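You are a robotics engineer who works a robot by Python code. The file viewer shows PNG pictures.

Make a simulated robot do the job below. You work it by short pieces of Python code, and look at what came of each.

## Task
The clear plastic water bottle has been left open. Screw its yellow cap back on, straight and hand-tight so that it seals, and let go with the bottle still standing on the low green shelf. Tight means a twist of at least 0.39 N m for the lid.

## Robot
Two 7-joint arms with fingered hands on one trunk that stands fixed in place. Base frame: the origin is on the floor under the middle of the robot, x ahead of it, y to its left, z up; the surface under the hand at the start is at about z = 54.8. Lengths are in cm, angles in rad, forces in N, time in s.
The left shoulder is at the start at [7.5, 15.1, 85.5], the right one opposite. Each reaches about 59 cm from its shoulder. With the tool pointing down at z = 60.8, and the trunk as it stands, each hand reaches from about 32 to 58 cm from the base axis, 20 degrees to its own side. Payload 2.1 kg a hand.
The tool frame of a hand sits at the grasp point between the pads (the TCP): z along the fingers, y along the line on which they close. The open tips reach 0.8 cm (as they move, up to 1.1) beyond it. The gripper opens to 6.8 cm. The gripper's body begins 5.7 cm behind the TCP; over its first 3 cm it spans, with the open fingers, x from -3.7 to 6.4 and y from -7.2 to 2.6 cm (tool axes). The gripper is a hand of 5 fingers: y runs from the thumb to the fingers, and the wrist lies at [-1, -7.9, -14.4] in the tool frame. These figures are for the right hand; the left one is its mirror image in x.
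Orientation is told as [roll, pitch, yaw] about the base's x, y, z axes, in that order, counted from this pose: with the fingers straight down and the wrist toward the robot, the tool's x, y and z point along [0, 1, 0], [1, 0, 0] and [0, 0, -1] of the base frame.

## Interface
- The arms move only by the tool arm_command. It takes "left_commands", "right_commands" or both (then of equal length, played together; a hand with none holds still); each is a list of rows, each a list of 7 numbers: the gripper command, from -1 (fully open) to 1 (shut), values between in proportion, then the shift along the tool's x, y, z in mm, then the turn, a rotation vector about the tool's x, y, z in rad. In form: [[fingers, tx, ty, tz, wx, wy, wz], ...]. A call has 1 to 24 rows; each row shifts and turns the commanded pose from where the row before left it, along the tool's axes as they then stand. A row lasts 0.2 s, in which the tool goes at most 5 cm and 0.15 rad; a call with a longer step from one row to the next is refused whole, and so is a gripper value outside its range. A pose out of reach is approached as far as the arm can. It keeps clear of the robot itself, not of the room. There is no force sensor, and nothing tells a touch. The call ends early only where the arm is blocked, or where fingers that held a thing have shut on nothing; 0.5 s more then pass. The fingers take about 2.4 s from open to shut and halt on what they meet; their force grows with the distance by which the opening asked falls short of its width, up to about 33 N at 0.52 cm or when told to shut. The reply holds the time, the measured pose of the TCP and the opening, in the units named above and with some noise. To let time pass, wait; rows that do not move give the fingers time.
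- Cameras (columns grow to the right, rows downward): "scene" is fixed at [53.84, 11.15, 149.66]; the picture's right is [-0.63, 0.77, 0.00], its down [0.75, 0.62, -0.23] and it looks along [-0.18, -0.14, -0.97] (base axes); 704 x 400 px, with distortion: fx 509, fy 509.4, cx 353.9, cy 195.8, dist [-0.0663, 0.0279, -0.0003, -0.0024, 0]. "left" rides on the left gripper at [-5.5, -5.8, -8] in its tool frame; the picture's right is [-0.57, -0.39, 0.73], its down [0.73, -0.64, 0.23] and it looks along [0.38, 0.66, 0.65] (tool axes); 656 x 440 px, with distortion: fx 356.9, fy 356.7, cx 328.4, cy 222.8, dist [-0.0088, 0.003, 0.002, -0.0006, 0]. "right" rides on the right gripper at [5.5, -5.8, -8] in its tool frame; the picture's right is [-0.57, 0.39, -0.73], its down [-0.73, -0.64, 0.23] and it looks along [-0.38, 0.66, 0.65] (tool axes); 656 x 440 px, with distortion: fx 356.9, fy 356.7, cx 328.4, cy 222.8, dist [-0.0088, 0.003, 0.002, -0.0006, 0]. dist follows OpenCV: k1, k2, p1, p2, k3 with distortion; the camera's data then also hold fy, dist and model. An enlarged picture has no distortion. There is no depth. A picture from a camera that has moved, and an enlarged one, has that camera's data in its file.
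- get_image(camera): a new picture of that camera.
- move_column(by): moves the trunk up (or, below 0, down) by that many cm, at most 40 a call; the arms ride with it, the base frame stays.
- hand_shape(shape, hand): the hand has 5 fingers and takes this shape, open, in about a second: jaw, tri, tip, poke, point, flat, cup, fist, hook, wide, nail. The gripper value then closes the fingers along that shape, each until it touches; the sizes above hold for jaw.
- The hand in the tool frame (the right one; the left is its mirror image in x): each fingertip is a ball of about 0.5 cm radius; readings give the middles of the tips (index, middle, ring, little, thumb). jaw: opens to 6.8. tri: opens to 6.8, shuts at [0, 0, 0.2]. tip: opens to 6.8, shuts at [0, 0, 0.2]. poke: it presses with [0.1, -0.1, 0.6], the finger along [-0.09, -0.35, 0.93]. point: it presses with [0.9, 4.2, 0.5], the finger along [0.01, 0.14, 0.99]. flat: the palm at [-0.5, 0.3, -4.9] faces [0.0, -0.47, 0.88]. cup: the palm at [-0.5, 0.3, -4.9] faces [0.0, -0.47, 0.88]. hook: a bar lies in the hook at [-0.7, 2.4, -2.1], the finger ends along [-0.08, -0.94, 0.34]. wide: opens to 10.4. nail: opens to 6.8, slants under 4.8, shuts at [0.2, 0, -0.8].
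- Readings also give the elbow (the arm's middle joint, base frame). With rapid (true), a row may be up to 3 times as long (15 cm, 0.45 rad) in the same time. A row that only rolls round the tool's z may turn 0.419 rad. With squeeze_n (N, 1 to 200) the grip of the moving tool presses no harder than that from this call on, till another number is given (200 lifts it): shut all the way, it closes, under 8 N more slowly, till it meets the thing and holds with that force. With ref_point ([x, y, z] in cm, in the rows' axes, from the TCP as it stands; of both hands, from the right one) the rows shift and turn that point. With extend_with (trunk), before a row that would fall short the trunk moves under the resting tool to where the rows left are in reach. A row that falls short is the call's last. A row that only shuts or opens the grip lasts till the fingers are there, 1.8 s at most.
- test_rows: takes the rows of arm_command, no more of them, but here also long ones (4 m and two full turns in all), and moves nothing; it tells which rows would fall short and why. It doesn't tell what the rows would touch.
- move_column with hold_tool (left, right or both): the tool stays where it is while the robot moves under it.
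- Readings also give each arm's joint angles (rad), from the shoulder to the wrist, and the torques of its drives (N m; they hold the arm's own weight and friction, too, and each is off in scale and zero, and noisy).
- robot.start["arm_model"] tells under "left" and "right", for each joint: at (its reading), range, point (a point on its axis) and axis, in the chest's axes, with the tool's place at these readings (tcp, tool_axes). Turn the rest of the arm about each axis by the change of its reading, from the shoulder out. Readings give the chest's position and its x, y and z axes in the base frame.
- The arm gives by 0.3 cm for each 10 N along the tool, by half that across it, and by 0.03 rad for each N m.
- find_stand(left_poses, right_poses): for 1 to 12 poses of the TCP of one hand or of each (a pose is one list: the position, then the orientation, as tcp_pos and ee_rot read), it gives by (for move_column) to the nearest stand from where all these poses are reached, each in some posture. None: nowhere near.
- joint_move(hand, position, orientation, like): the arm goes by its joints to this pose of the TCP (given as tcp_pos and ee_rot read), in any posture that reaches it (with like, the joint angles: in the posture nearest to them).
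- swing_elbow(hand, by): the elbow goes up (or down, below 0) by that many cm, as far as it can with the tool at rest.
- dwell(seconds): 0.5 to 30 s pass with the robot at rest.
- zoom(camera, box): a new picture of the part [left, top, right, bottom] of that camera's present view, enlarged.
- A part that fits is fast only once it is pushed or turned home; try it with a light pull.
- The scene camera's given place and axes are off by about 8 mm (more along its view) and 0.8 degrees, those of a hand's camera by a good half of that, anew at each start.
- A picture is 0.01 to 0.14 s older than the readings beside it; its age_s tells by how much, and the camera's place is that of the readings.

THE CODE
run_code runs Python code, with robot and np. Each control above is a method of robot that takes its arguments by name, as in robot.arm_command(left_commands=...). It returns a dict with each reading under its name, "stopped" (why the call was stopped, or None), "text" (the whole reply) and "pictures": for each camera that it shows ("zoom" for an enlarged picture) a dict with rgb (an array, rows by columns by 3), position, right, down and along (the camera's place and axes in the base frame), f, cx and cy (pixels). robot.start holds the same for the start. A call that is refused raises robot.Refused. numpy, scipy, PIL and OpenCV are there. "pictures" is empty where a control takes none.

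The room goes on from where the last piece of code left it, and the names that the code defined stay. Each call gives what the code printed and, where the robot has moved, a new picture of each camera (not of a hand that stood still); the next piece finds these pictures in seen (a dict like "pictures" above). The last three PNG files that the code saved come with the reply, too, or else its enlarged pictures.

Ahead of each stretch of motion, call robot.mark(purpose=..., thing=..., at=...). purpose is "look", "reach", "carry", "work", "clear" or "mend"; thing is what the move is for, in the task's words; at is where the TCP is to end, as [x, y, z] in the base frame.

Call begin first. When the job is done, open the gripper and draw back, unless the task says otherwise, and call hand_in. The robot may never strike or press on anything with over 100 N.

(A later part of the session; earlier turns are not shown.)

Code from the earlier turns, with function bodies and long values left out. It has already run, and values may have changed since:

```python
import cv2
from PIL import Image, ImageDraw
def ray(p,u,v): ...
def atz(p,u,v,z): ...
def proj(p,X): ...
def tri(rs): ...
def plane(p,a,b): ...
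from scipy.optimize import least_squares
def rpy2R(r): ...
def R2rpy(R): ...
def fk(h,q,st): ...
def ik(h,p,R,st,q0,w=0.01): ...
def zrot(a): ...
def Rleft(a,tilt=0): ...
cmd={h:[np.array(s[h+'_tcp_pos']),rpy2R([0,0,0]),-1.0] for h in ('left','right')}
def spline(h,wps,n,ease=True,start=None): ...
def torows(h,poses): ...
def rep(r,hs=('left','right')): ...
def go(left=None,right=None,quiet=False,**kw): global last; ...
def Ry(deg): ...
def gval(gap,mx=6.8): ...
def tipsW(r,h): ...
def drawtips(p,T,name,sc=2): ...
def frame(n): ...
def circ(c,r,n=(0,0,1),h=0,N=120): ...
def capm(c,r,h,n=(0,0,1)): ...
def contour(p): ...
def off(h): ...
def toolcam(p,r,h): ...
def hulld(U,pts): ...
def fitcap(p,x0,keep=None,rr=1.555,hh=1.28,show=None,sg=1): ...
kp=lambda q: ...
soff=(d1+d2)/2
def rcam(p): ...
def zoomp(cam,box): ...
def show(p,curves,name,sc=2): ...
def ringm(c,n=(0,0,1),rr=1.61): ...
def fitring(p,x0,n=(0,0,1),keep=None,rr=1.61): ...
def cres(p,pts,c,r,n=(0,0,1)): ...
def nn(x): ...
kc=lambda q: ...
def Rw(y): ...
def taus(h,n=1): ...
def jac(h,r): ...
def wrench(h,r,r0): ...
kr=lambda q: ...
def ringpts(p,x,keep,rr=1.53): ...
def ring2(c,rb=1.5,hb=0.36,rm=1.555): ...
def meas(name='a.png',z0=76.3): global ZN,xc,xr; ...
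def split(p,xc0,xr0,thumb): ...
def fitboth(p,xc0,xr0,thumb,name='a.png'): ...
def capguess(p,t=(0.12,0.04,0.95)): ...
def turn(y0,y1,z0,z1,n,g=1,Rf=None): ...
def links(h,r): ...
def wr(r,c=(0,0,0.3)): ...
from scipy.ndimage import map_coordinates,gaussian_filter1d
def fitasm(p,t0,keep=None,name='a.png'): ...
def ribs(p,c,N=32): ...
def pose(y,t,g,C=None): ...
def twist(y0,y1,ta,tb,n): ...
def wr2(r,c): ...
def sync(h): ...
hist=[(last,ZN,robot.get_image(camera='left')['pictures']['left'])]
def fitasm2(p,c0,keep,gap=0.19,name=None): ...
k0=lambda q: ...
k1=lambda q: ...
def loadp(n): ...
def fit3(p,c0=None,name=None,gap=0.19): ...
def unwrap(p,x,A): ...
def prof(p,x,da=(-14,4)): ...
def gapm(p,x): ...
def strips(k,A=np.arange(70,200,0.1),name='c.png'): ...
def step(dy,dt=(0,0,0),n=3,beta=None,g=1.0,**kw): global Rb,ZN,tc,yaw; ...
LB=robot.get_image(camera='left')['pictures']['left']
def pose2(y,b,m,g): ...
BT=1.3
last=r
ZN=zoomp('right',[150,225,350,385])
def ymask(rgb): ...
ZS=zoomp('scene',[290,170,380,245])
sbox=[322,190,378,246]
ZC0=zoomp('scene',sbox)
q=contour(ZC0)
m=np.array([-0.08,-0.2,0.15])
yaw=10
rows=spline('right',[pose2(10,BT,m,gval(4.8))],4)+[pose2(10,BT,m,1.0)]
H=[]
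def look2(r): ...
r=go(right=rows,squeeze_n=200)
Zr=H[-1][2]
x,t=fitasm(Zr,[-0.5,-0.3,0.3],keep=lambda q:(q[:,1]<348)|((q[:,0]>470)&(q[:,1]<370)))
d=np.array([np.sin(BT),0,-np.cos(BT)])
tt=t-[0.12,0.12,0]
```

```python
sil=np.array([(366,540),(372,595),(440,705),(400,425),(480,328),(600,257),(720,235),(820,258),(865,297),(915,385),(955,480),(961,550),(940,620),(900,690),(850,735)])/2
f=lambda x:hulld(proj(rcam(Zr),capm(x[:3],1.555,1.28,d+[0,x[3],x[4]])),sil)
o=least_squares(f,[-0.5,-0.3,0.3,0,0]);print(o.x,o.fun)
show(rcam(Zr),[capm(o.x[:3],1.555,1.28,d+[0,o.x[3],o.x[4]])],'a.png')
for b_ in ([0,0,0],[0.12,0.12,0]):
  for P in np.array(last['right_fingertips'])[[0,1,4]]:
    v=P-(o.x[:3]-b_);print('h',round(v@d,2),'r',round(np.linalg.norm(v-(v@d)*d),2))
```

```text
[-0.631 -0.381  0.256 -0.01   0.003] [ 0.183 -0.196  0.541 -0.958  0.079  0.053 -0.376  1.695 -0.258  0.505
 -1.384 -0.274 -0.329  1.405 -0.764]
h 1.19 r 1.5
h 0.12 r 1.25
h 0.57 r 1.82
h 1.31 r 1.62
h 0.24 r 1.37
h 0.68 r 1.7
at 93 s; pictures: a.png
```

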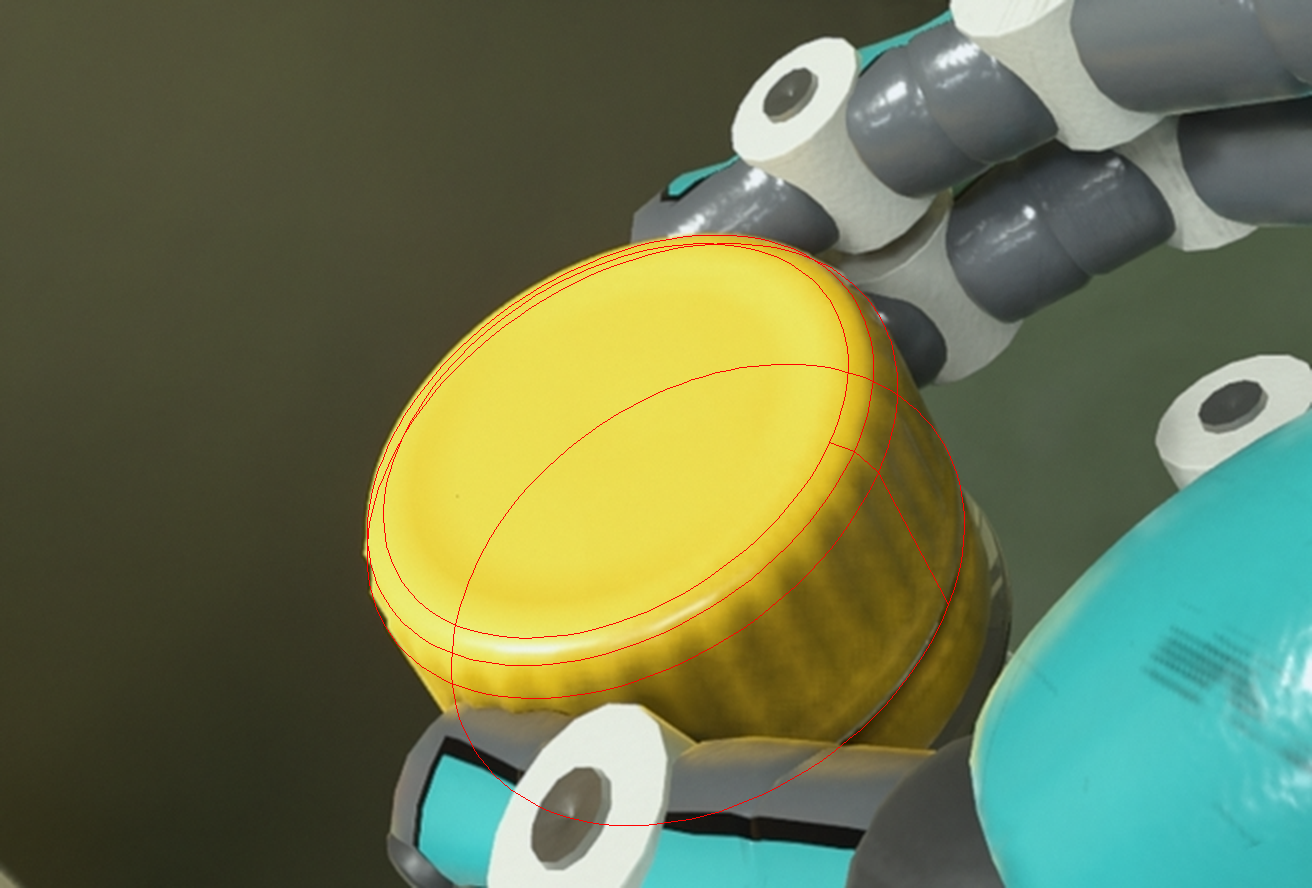

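```python
def topphase(p,ar=((-170,-110),(-25,10))):
    a=p['rgb'].astype(float);Y=a[...,0];m_=cv2.morphologyEx((ymask(p['rgb'])&(a[...,0]>200)).astype('uint8'),cv2.MORPH_OPEN,np.ones((15,15),'uint8'))
    v,u=np.nonzero(m_);c=np.array([u.mean(),v.mean()-3])
    an=np.arange(-200,30,0.5);rs=np.arange(55,90,0.25)
    for it in range(2):
        X=c[0]+rs[:,None]*np.cos(np.radians(an));V=c[1]+rs[:,None]*np.sin(np.radians(an))
        g=gaussian_filter1d(map_coordinates(Y-0.5*a[...,2],[V,X],order=1),3,axis=0,order=1);re=rs[g.argmin(0)]
        P=c+re[:,None]*np.stack([np.cos(np.radians(an)),np.sin(np.radians(an))],1)
        k=(an>-185)&(an<10)
        o=least_squares(lambda x:np.linalg.norm(P[k]-x[:2],axis=1)-x[2],np.r_[c,73],loss='cauchy');c=o.x[:2]
    dr=re-gaussian_filter1d(re,14);k=np.zeros(len(an),bool)
    for lo,hi in ar: k|=(an>lo)&(an<hi)
    z=(np.clip(dr,-2,2)*np.exp(32j*np.radians(an)))[k].sum();return round(np.degrees(np.angle(z))/32,2),round(abs(z),1),o.x
def labelshift(a,b,bx=(318,225,355,275)):
    A_=cv2.cvtColor(a['rgb'],cv2.COLOR_RGB2GRAY);B_=cv2.cvtColor(b['rgb'],cv2.COLOR_RGB2GRAY);l,t,r_,b_=bx
    T=cv2.resize(A_[t:b_,l:r_],None,fx=5,fy=5,interpolation=cv2.INTER_CUBIC);I=cv2.resize(B_[t-14:b_+14,l-14:r_+14],None,fx=5,fy=5,interpolation=cv2.INTER_CUBIC)
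    M=cv2.matchTemplate(I,T,cv2.TM_CCOEFF_NORMED);return np.array(np.unravel_index(M.argmax(),M.shape))[::-1]/5-14
def sstep(dy,dm=(0,0,0),n=2):
    global yaw,m
    r=go(right=[pose2(yaw-dy*a,BT,m+np.array(dm)*a,1.0) for a in np.arange(1,n+1)/n]);yaw-=dy;m=m+dm;look2(r)
    print('rib phase',topphase(H[-1][1]),'label',labelshift(H[0][3],H[-1][3]));return r
print(topphase(ZC0),topphase(H[0][1]))
r=sstep(8,(0,-0.12,0))
if not r['stopped']: r=sstep(8)
```

```text
(np.float64(4.88), np.float64(51.4), array([344.478, 197.293,  75.134])) (np.float64(4.42), np.float64(43.6), array([343.842, 177.821,  73.996]))
t 94.6 stopped None chest [5.97, -0.02, 85.95]
right [43.06, 1.7, 75.62] [1.3, 0.004, 0.041] cmd [43.105  1.649 75.731] [1.3   0.    0.035] gap 1.97
  tips [[0.6, 1.13, 0.22], [-0.6, 0.9, 0.22], [-1.51, -0.38, -4.31], [-2.39, -0.48, -4.59], [-0.13, -2.17, 0.19]]
  q [2.058, 0.707, -2.19, 1.894, 2.161, 0.321, 0.908] tau [8.69, 0.22, 5.05, -1.27, -0.16, 1.61, 0.1] elbow [25.21, -27.68, 88.32]
left [42.88, 0.92, 66.03] [-1.583, -0.04, 0.425] [2.18, 2.07, -0.11, 0.37, 0.22, 0.1, 0.01]
wrench (array([ 3.548, -0.862,  7.599, -0.021, -0.113,  0.447]), np.float64(0.2865232853416772))
rib phase (np.float64(5.19), np.float64(53.3), array([343.188, 180.617,  73.327])) label [1.4 0.4]
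t 95.5 stopped None chest [5.97, -0.01, 85.95]
right [43.01, 1.71, 75.66] [1.3, 0.005, -0.094] cmd [43.087  1.605 75.731] [ 1.3    0.    -0.105] gap 1.97
  tips [[0.59, 1.16, 0.33], [-0.63, 1.0, 0.24], [-1.51, -0.38, -4.31], [-2.39, -0.48, -4.59], [-0.07, -2.07, 0.12]]
  q [2.189, 0.621, -2.356, 2.005, 2.499, 0.567, 0.723] tau [8.44, 0.83, 4.56, -2.2, -0.33, 1.63, 0.13] elbow [25.69, -26.07, 90.58]
left [42.88, 0.92, 66.03] [-1.582, -0.039, 0.42] [2.15, 2.13, -0.16, 0.59, 0.15, 0.12, -0.04]
wrench (array([ 4.18 , -1.906,  7.527, -0.042, -0.111,  0.299]), np.float64(0.24322414151526106))
rib phase (np.float64(-5.04), np.float64(52.7), array([340.091, 184.667,  74.349])) label [1.8 1.2]
at 96 s; pictures: scene, right, a.png, b.png
```

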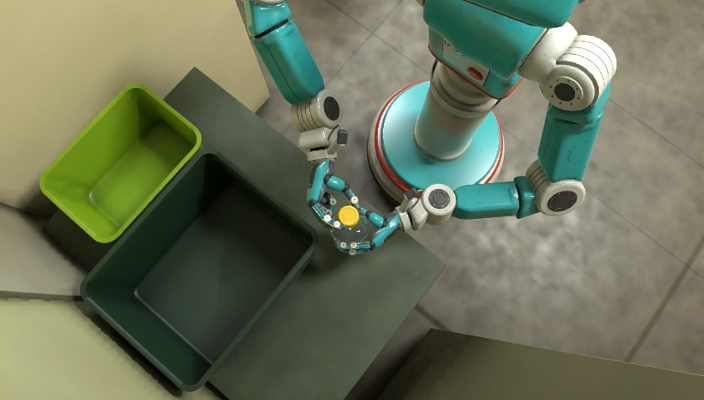

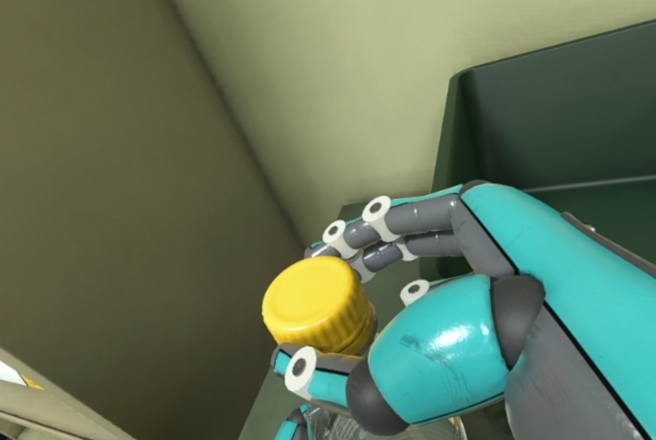

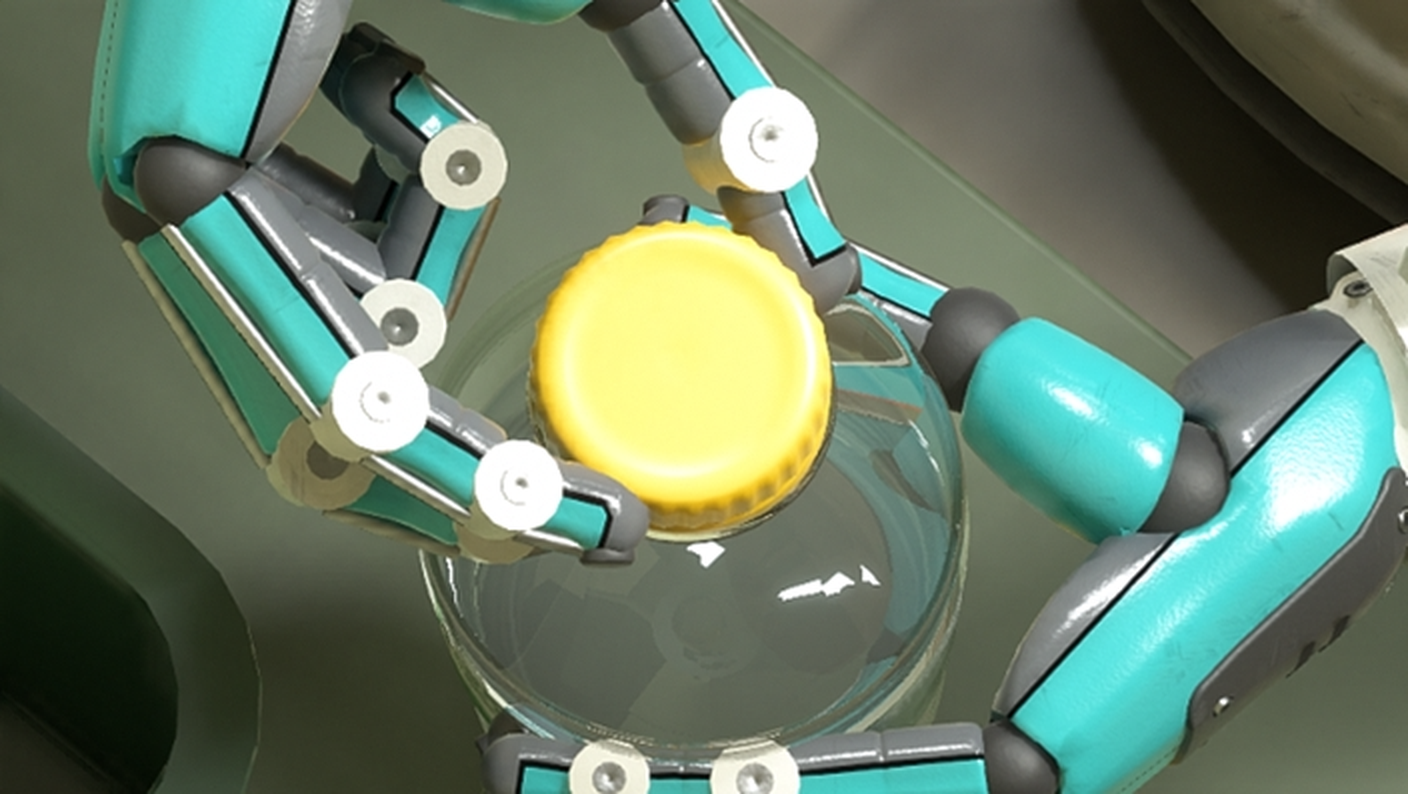

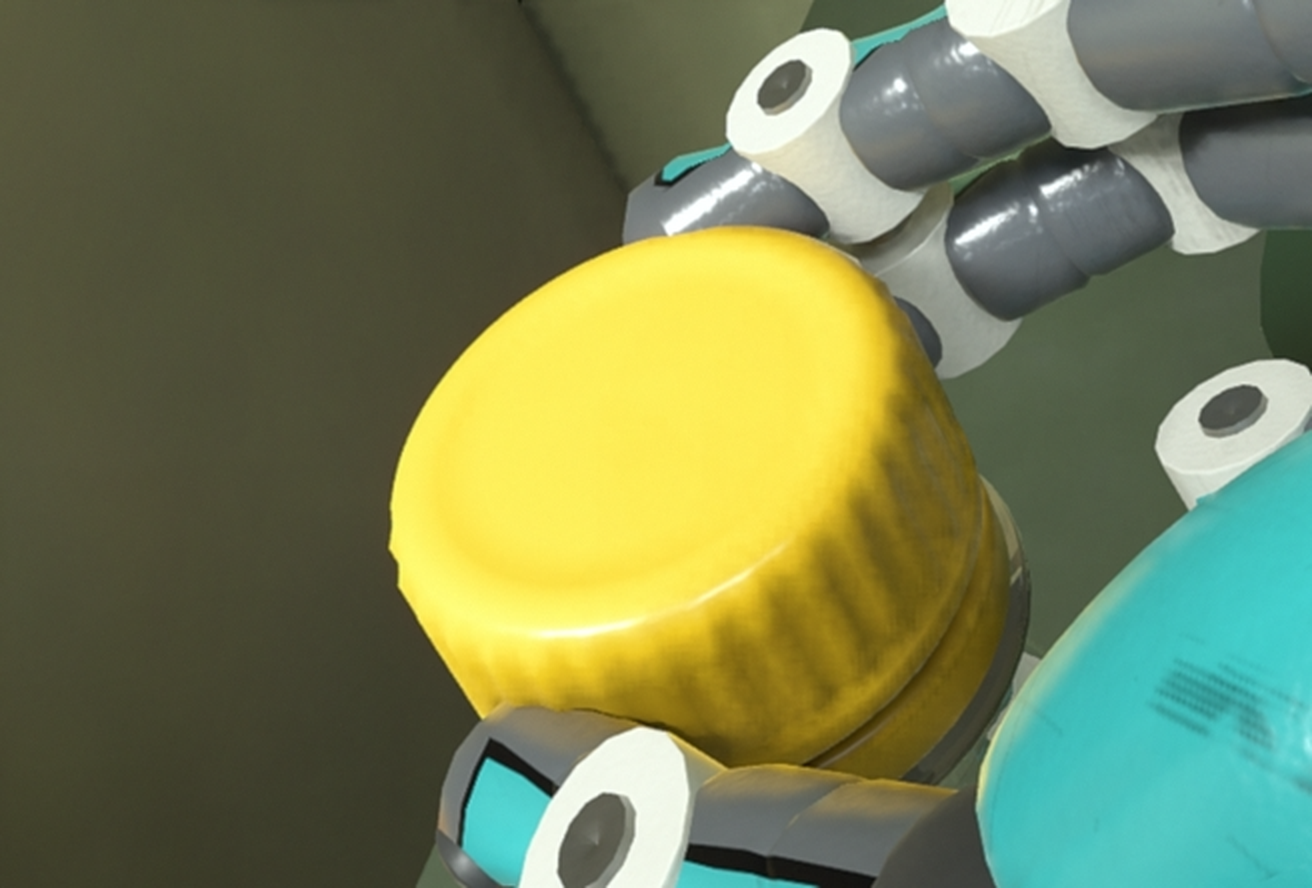

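```python
r=sstep(8,(0,0,-0.1))
```

```text
t 96.5 stopped None chest [5.97, 0.0, 85.95]
right [42.85, 1.77, 75.72] [1.296, 0.004, -0.227] cmd [43.085  1.657 75.704] [ 1.3    0.    -0.244] gap 2.0
  tips [[0.69, 1.4, 0.29], [-0.65, 1.11, 0.29], [-1.69, -0.28, -4.31], [-2.4, -0.45, -4.67], [-0.19, -1.85, 0.01]]
  q [2.234, 0.548, -2.407, 2.089, 2.719, 0.777, 0.62] tau [8.01, 0.37, 3.53, -2.03, -0.17, 1.5, 0.09] elbow [26.05, -24.9, 91.48]
left [42.87, 0.95, 66.0] [-1.583, -0.039, 0.42] [2.29, 0.84, 0.46, 1.21, -0.14, 0.18, -0.03]
wrench (array([ 3.159, -0.528,  5.092, -0.135, -0.138, -0.317]), np.float64(0.23298144065757226))
rib phase (np.float64(-3.21), np.float64(38.7), array([336.8  , 190.923,  73.823])) label [2.8 3.2]
at 96 s; pictures: scene, right, a.png, b.png
```

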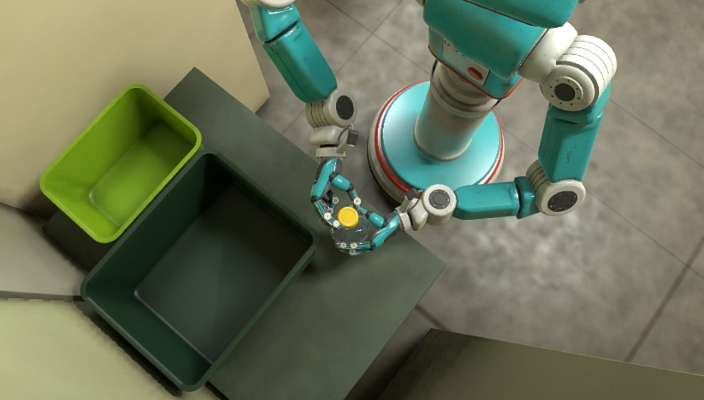

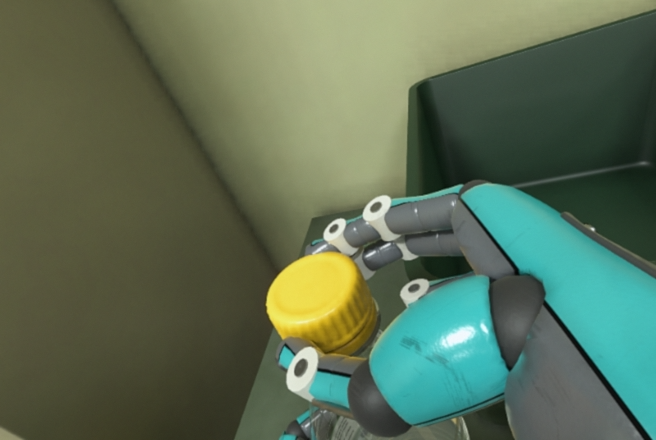

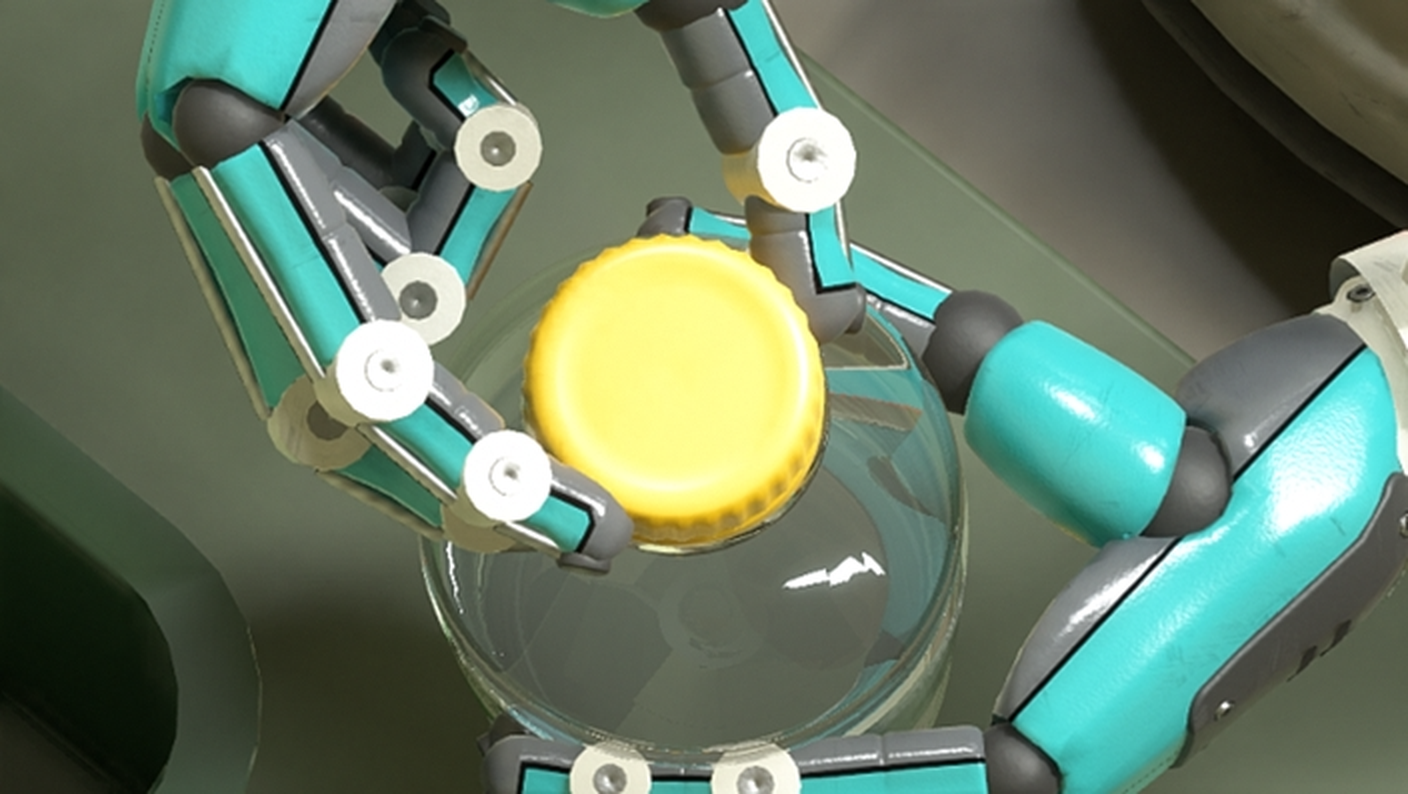

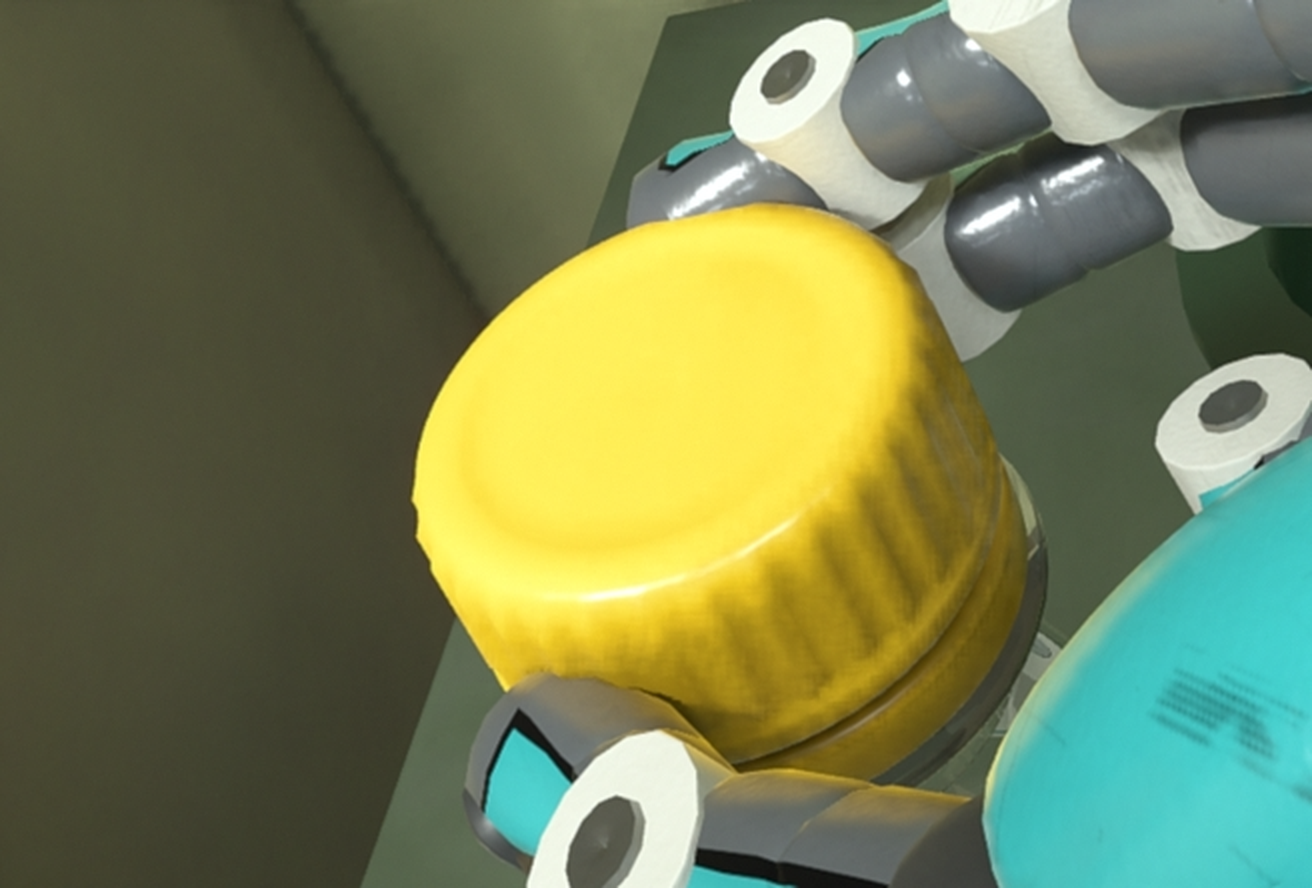

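```python
def ecc(a,b,poly):
    def g(p):
        I=cv2.cvtColor(p['rgb'],cv2.COLOR_RGB2GRAY).astype(np.float32);I=np.log(I+10);return cv2.GaussianBlur(I,(0,0),1.2)-cv2.GaussianBlur(I,(0,0),6)
    mk=np.zeros(a['rgb'].shape[:2],'uint8');cv2.fillPoly(mk,[np.array(poly,np.int32)],1)
    cc,Wm=cv2.findTransformECC(g(a),g(b),np.eye(2,3,dtype=np.float32),cv2.MOTION_EUCLIDEAN,(3,200,1e-6),mk,1)
    return round(float(np.arctan2(Wm[1,0],Wm[0,0])),4),round(cc,3)
poly=np.array([(1170,560),(1250,500),(1235,420),(1170,390),(1290,300),(1390,230),(1395,520),(1100,740),(1030,700),(1000,640),(1080,560)])/2
for h_ in H: print(ecc(ZC0,h_[1],poly),h_[0]['left_ee_rot'])
def corners(a,b): return labelshift(a,b,(95,75,145,110)),labelshift(a,b,(325,50,356,80))
for h_ in H: print('side',corners(LB,h_[3]),h_[0]['left_tcp_pos'],h_[0]['left_ee_rot'])
for h_ in hist: print('top',corners(LB,h_[2]),h_[0]['left_tcp_pos'],h_[0]['left_ee_rot'],labelshift(LB,h_[2]))
```

```text
(-0.0017, 0.997) [-1.583, -0.042, 0.434]
(0.007, 0.996) [-1.583, -0.04, 0.425]
(0.0108, 0.996) [-1.582, -0.039, 0.42]
(-0.0566, 0.274) [-1.583, -0.039, 0.42]
side (array([0.6, 2. ]), array([3. , 3.8])) [42.89, 0.94, 66.01] [-1.583, -0.042, 0.434]
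side (array([-3. ,  1.2]), array([0.6, 3. ])) [42.88, 0.92, 66.03] [-1.583, -0.04, 0.425]
side (array([-4.2,  0.4]), array([-3.8, -0.8])) [42.88, 0.92, 66.03] [-1.582, -0.039, 0.42]
side (array([-5.4, -1.8]), array([-3.8, -2.2])) [42.87, 0.95, 66.0] [-1.583, -0.039, 0.42]
top (array([-4.2, -3. ]), array([-0.6, -1.2])) [42.75, 0.88, 65.96] [-1.586, -0.034, 0.419] [-1.  -0.6]
top (array([-4.4, -2.6]), array([0.6, 0. ])) [42.99, 0.95, 65.95] [-1.584, -0.034, 0.419] [-0.8  0.4]
top (array([-4., -2.]), array([-0.2, -0.6])) [43.01, 0.99, 65.95] [-1.584, -0.034, 0.419] [-0.6  0.8]
top (array([-4.4, -2.2]), array([0.6, 0. ])) [42.99, 0.98, 65.95] [-1.582, -0.038, 0.417] [0.2 1.6]
top (array([-4.2, -2.2]), array([-3. , -3.2])) [42.95, 0.93, 65.96] [-1.582, -0.036, 0.419] [0.2 2. ]
top (array([-5.4, -2.4]), array([-3.8, -2.8])) [42.84, 0.91, 66.08] [-1.582, -0.036, 0.419] [0.8 3.2]
top (array([-2.2, -2.6]), array([2. , 0.4])) [42.91, 0.9, 66.03] [-1.581, -0.031, 0.427] [-0.6  1.2]
top (array([-0.4, -1.2]), array([ 0., -1.])) [42.92, 0.86, 66.01] [-1.585, -0.034, 0.43] [ 0.  -0.2]
top (array([-1.4, -1.2]), array([1.2, 0.8])) [42.85, 0.86, 65.92] [-1.582, -0.035, 0.429] [-0.2  0. ]
at 96 s; pictures: none, as the robot has not moved
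```

```python
def ecc(a,b,poly=poly):
    def g(p):
        I=cv2.cvtColor(p['rgb'],cv2.COLOR_RGB2GRAY).astype(np.float32);I=np.log(I+10);return cv2.GaussianBlur(I,(0,0),1.3)-cv2.GaussianBlur(I,(0,0),6)
    A_,B_=g(a),g(b);mk=np.zeros(A_.shape,'uint8');cv2.fillPoly(mk,[np.array(poly,np.int32)],1);v,u=np.nonzero(mk);k=u<692;u,v=u[k],v[k];c=np.array([345.,250.])
    def f(x):
        du,dv=u-c[0],v-c[1];return map_coordinates(B_,[v+x[1]+x[2]*du/100,u+x[0]-x[2]*dv/100],order=1)*x[3]-A_[v,u]
    best=min((least_squares(f,[0,0,a0,1],loss='soft_l1',f_scale=0.03,diff_step=None) for a0 in (0.01,1,2)),key=lambda o:o.cost)
    return 'yaw give',round(best.x[2]/100,4),'N m',round(best.x[2]/3,2),best.x[:2]/42,round(np.std(best.fun),3)
for h_ in H: print(ecc(ZC0,h_[1]))
```

```text
('yaw give', np.float64(-0.0013), 'N m', np.float64(-0.04), array([-0.016,  0.016]), np.float64(0.012))
('yaw give', np.float64(0.0066), 'N m', np.float64(0.22), array([-0.026, -0.009]), np.float64(0.013))
('yaw give', np.float64(0.0106), 'N m', np.float64(0.35), array([-0.014, -0.   ]), np.float64(0.014))
('yaw give', np.float64(0.015), 'N m', np.float64(0.5), array([0.014, 0.019]), np.float64(0.013))
at 96 s; pictures: none, as the robot has not moved
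```

```python
r=sstep(7,(0,0,-0.08));print(ecc(ZC0,H[-1][1]))
```

```text
t 98.2 stopped None chest [5.97, 0.01, 85.95]
right [42.98, 1.76, 75.57] [1.303, 0.002, -0.357] cmd [43.098  1.693 75.683] [ 1.3    0.    -0.367] gap 1.78
  tips [[0.6, 1.3, 0.26], [-0.6, 0.98, 0.3], [-1.71, -0.12, -4.31], [-2.4, -0.45, -4.67], [0.01, -1.96, -0.01]]
  q [2.334, 0.37, -2.538, 2.145, 2.852, 1.014, 0.747] tau [7.43, 1.19, 2.46, -1.47, -0.27, 1.13, 0.1] elbow [26.59, -21.57, 94.21]
left [42.85, 0.92, 65.98] [-1.583, -0.039, 0.424] [3.04, 1.75, 1.11, 0.89, 0.11, 0.35, 0.09]
wrench (array([-0.435, -3.523,  5.029, -0.085, -0.055, -0.012]), np.float64(0.23467166110360677))
rib phase (np.float64(-3.46), np.float64(29.5), array([333.873, 181.656,  72.907])) label [3.8 3.8]
('yaw give', np.float64(0.0074), 'N m', np.float64(0.25), array([-0.013, -0.021]), np.float64(0.016))
at 98 s; pictures: scene, right, a.png, b.png
```

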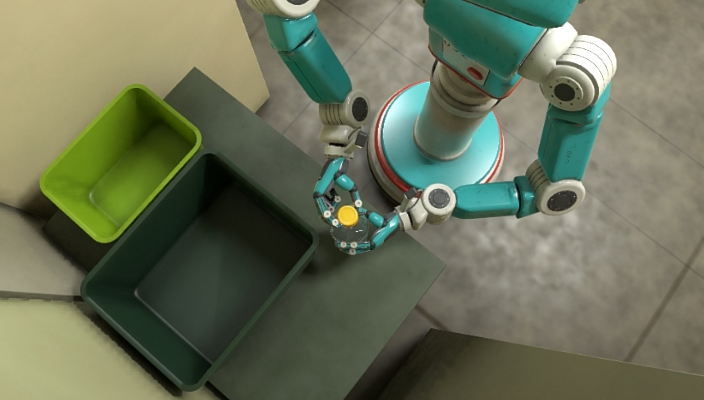

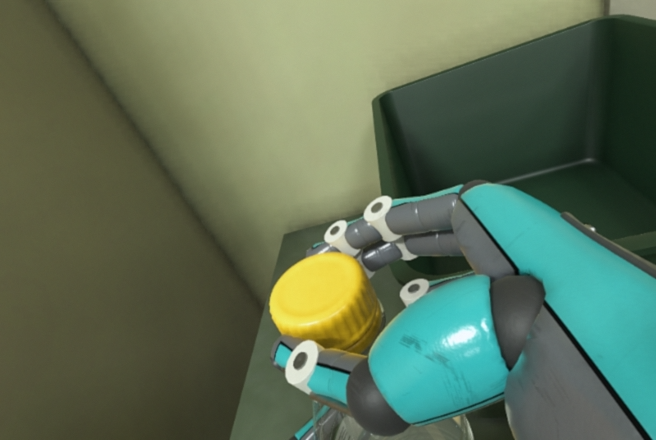

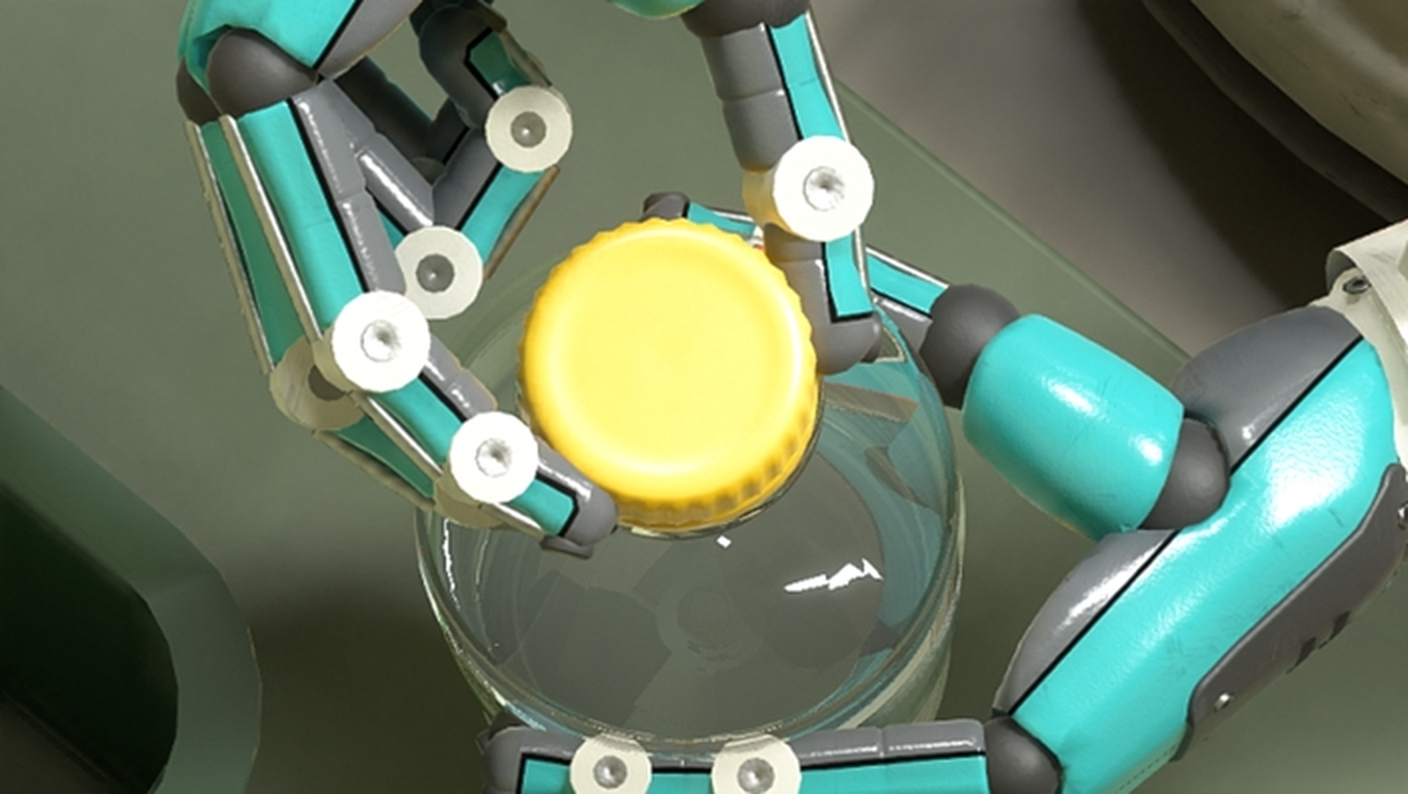

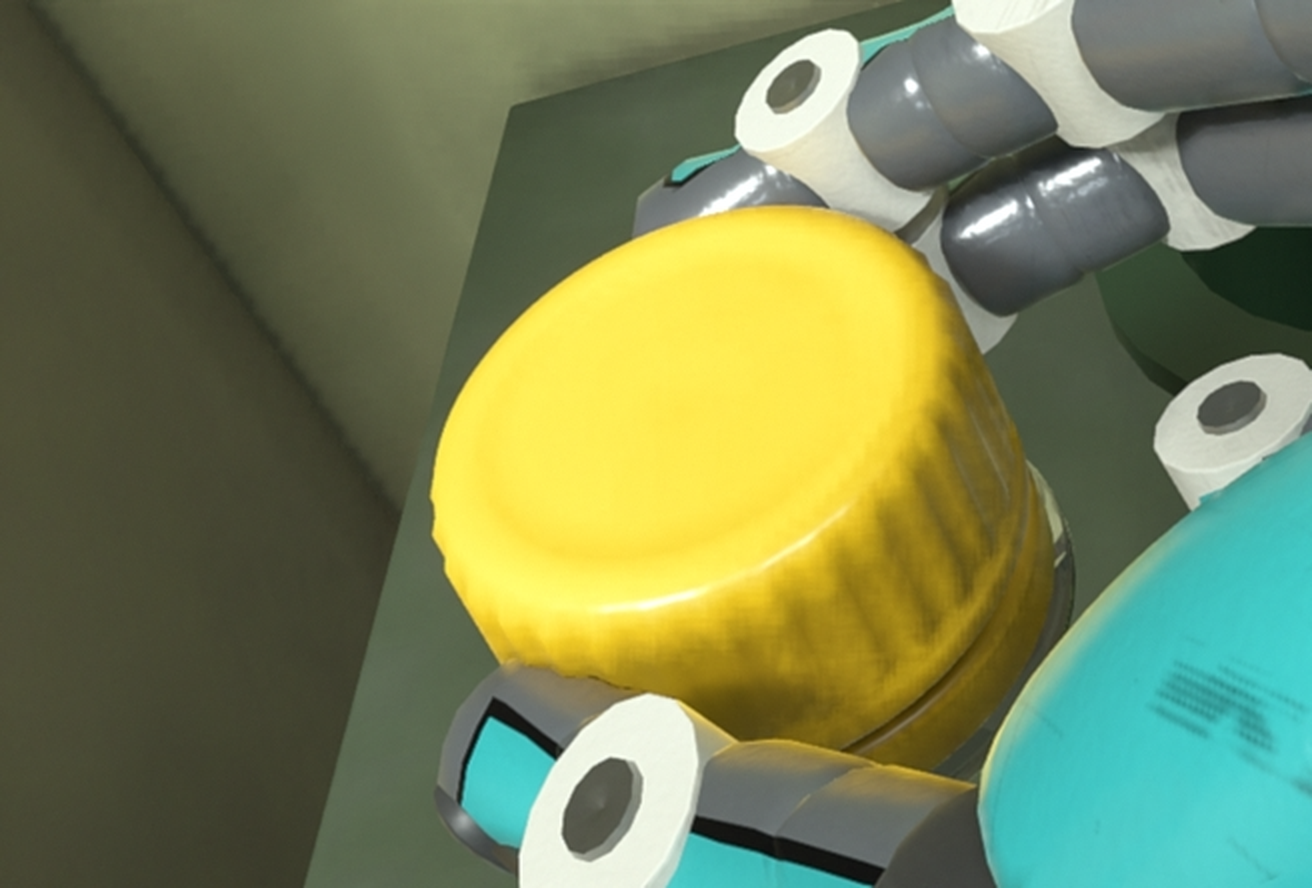

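```python
p,R,_=cmd['right'];m1=np.array([0.15,-0.2,1.2]);rows=[(p,R,gval(5.2))]
rows+=[pose2(yaw+(8-yaw)*a,BT,m+(m1-m)*a,-1.0) for a in (0.15,0.4,0.65,0.88,1)]
r=go(right=rows);yaw=8;m=m1
r=robot.hand_shape(shape='tip',hand='right');last=r;rep(r)
ZN=zoomp('right',[190,215,390,375])
xS,tS=fitasm(ZN,[-0.4,-0.1,1.4],keep=lambda q:q[:,1]<385,name='b.png')
ZC1=zoomp('scene',sbox);Image.fromarray(ZC1['rgb']).resize((1408,794),Image.LANCZOS).save('a.png')
LC=robot.get_image(camera='left')['pictures']['left']
print(topphase(ZC1),ecc(ZC0,ZC1),labelshift(H[0][3],LC),labelshift(LB,LC))
```

```text
t 101.3 stopped None chest [5.89, 0.02, 86.15]
right [43.07, 0.66, 75.71] [1.303, -0.007, 0.141] cmd [43.146  0.604 75.79 ] [1.3  0.   0.14] gap 6.47
  tips [[0.53, 3.68, 0.23], [-0.48, 3.95, 0.32], [-1.69, -0.39, -3.71], [-2.5, -0.5, -4.18], [-0.01, -3.94, 0.14]]
  q [1.957, 0.766, -2.07, 1.796, 1.375, 0.213, 1.588] tau [5.25, 0.26, 2.74, 0.1, 0.05, 0.27, -0.03] elbow [24.81, -28.61, 86.75]
t 102.2 stopped None chest [5.89, 0.02, 86.16]
left [42.89, 0.98, 65.98] [-1.584, -0.038, 0.431] cmd [42.839  1.023 66.055] [-1.585 -0.036  0.432] gap 5.51
  tips [[-0.24, 3.32, 0.31], [0.64, 2.8, 0.43], [1.79, 2.89, 0.24], [2.81, 3.32, -1.02], [0.0, -3.31, 0.15]]
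  q [0.517, 0.518, -0.824, 1.759, 1.965, 0.312, 0.122] tau [3.66, 0.86, 0.92, 1.92, -0.07, 0.01, 0.07] elbow [14.28, 24.08, 67.05]
right [43.06, 0.66, 75.71] [1.303, -0.008, 0.142] cmd [43.146  0.604 75.79 ] [1.3  0.   0.14] gap 6.31
  tips [[0.04, 3.63, 0.23], [-0.59, -0.26, -2.88], [-1.69, -0.39, -3.71], [-2.5, -0.5, -4.18], [-0.01, -3.94, 0.14]]
  q [1.957, 0.766, -2.07, 1.798, 1.377, 0.213, 1.588] tau [5.55, -0.15, 2.57, -0.34, -0.02, 0.34, -0.02] elbow [24.81, -28.61, 86.75]
cap [42.765  1.761 74.846  0.196] in tool [-0.492 -0.196  1.291] 0.561559052929482
(np.float64(-4.73), np.float64(52.6), array([339.323, 186.85 ,  75.103])) ('yaw give', np.float64(0.0003), 'N m', np.float64(0.01), array([0.018, 0.015]), np.float64(0.01)) [2.8 2.8] [6.4 4.2]
at 102 s; pictures: scene, right, b.png, a.png
```

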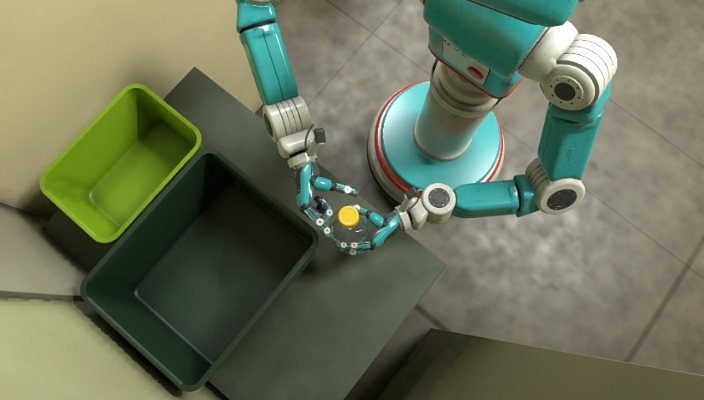

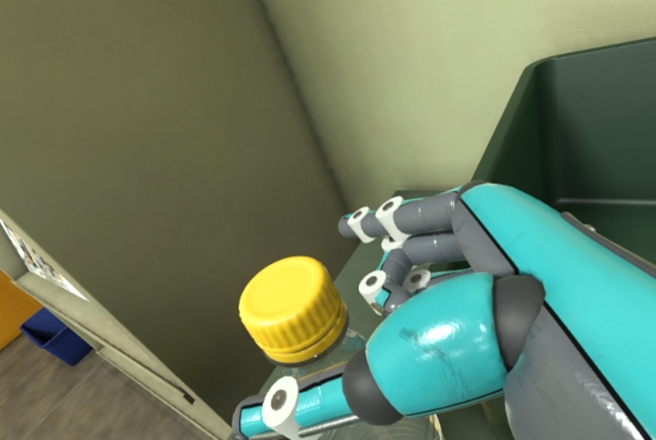

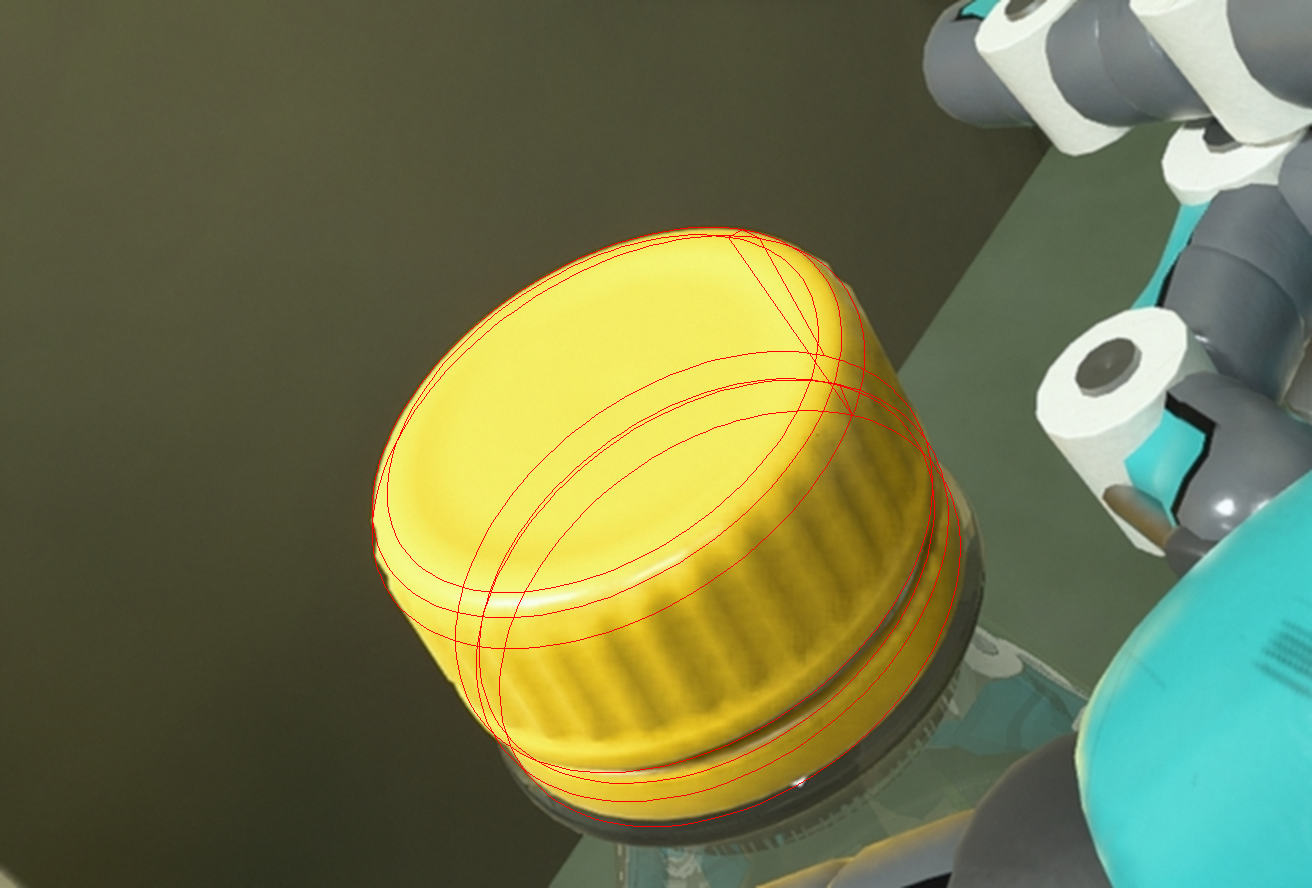

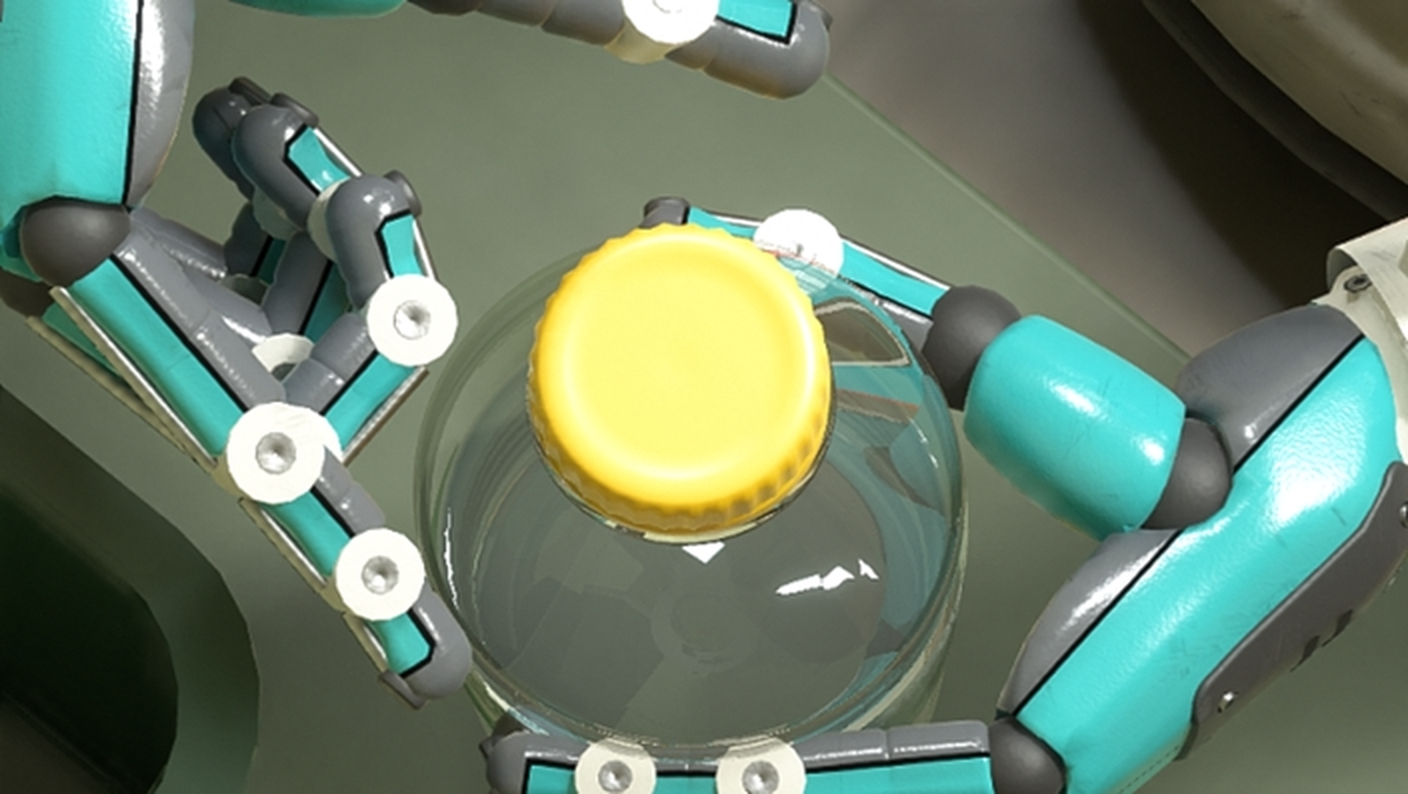

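```python
CC=cmd['right'][0]+cmd['right'][1]@(tS-[0.08,0.12,0])
m=np.array([-0.03,-0.2,0.2]);H0=H;H=[]
rows=spline('right',[pose2(yaw,BT,m,gval(4.4))],3)+[pose2(yaw,BT,m,1.0)]
r=go(right=rows,squeeze_n=200);look2(r);print(topphase(H[-1][1]),ecc(ZC0,H[-1][1]),labelshift(LC,H[-1][3]))
for k in range(2):
    if r['stopped'] or r['right_finger_gap']<1.2: break
    r=sstep(9);e=ecc(ZC0,H[-1][1]);print(e)
    if e[3]>0.55: break
```

```text
t 104.8 stopped None chest [5.9, 0.01, 86.16]
right [42.69, 1.69, 75.65] [1.306, -0.004, 0.144] cmd [42.905  1.485 75.606] [1.3  0.   0.14] gap 2.53
  tips [[0.0, 2.21, 0.02], [-0.55, -0.16, -3.54], [-1.68, -0.5, -4.1], [-2.4, -0.46, -4.4], [0.09, -1.22, -0.01]]
  q [1.883, 0.763, -1.979, 1.81, 1.482, 0.157, 1.447] tau [6.52, 1.59, 2.82, -2.1, 0.1, 0.28, 0.06] elbow [25.09, -28.37, 85.85]
left [43.1, 0.81, 65.99] [-1.582, -0.038, 0.429] [1.85, 2.06, -0.69, 1.9, -0.06, -0.3, -0.06]
wrench (array([ 5.72 , -2.962,  0.013, -0.025,  0.023,  0.337]), np.float64(0.38251824521465333))
(np.float64(-4.66), np.float64(34.3), array([310.663, 207.517,  76.061])) ('yaw give', np.float64(0.0015), 'N m', np.float64(0.05), array([-0.156,  0.084]), np.float64(0.015)) [-1.2  0.8]
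t 105.7 stopped None chest [5.88, 0.03, 85.98]
right [42.51, 1.62, 75.61] [1.304, 0.003, -0.007] cmd [42.878  1.452 75.606] [ 1.3    0.    -0.017] gap 2.52
  tips [[0.01, 2.44, -0.07], [-0.62, -0.06, -3.81], [-1.71, -0.47, -4.17], [-2.33, -0.41, -4.65], [0.01, -0.96, -0.02]]
  q [2.155, 0.646, -2.34, 1.957, 2.272, 0.478, 0.883] tau [6.28, 0.47, 1.72, -2.08, 0.4, 0.93, 0.04] elbow [25.57, -26.6, 89.98]
left [43.02, 0.85, 66.01] [-1.58, -0.033, 0.423] [2.02, 1.99, -0.01, 1.3, -0.1, -0.12, -0.04]
wrench (array([ 4.269, -0.948, -0.554, -0.057, -0.112, -0.401]), np.float64(0.2633813879277763))
rib phase (np.float64(-3.17), np.float64(32.2), array([313.504, 202.894,  75.339])) label [0.6 1.2]
('yaw give', np.float64(0.0092), 'N m', np.float64(0.31), array([-0.1  ,  0.029]), np.float64(0.015))
t 106.5 stopped None chest [5.89, 0.02, 85.93]
right [42.42, 1.68, 75.47] [1.302, 0.005, -0.158] cmd [42.846  1.423 75.606] [ 1.3    0.    -0.175] gap 2.59
  tips [[0.0, 2.63, 0.08], [-0.65, -0.18, -3.88], [-1.6, -0.33, -4.34], [-2.33, -0.41, -4.65], [-0.01, -0.81, -0.08]]
  q [2.199, 0.597, -2.384, 2.072, 2.613, 0.689, 0.644] tau [6.05, 1.14, 1.7, -2.95, 0.56, 1.14, 0.02] elbow [26.01, -25.92, 90.97]
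left [43.04, 0.82, 66.0] [-1.581, -0.035, 0.421] [1.58, 1.58, -0.53, 1.35, -0.16, -0.23, -0.11]
wrench (array([ 8.016, -0.495, -1.697, -0.085, -0.07 , -0.242]), np.float64(0.2375130952820665))
rib phase (np.float64(-3.9), np.float64(30.3), array([308.194, 207.413,  75.007])) label [0.4 1.4]
('yaw give', np.float64(0.0108), 'N m', np.float64(0.36), array([-0.13 ,  0.068]), np.float64(0.016))
at 107 s; pictures: scene, right, a.png, b.png
```

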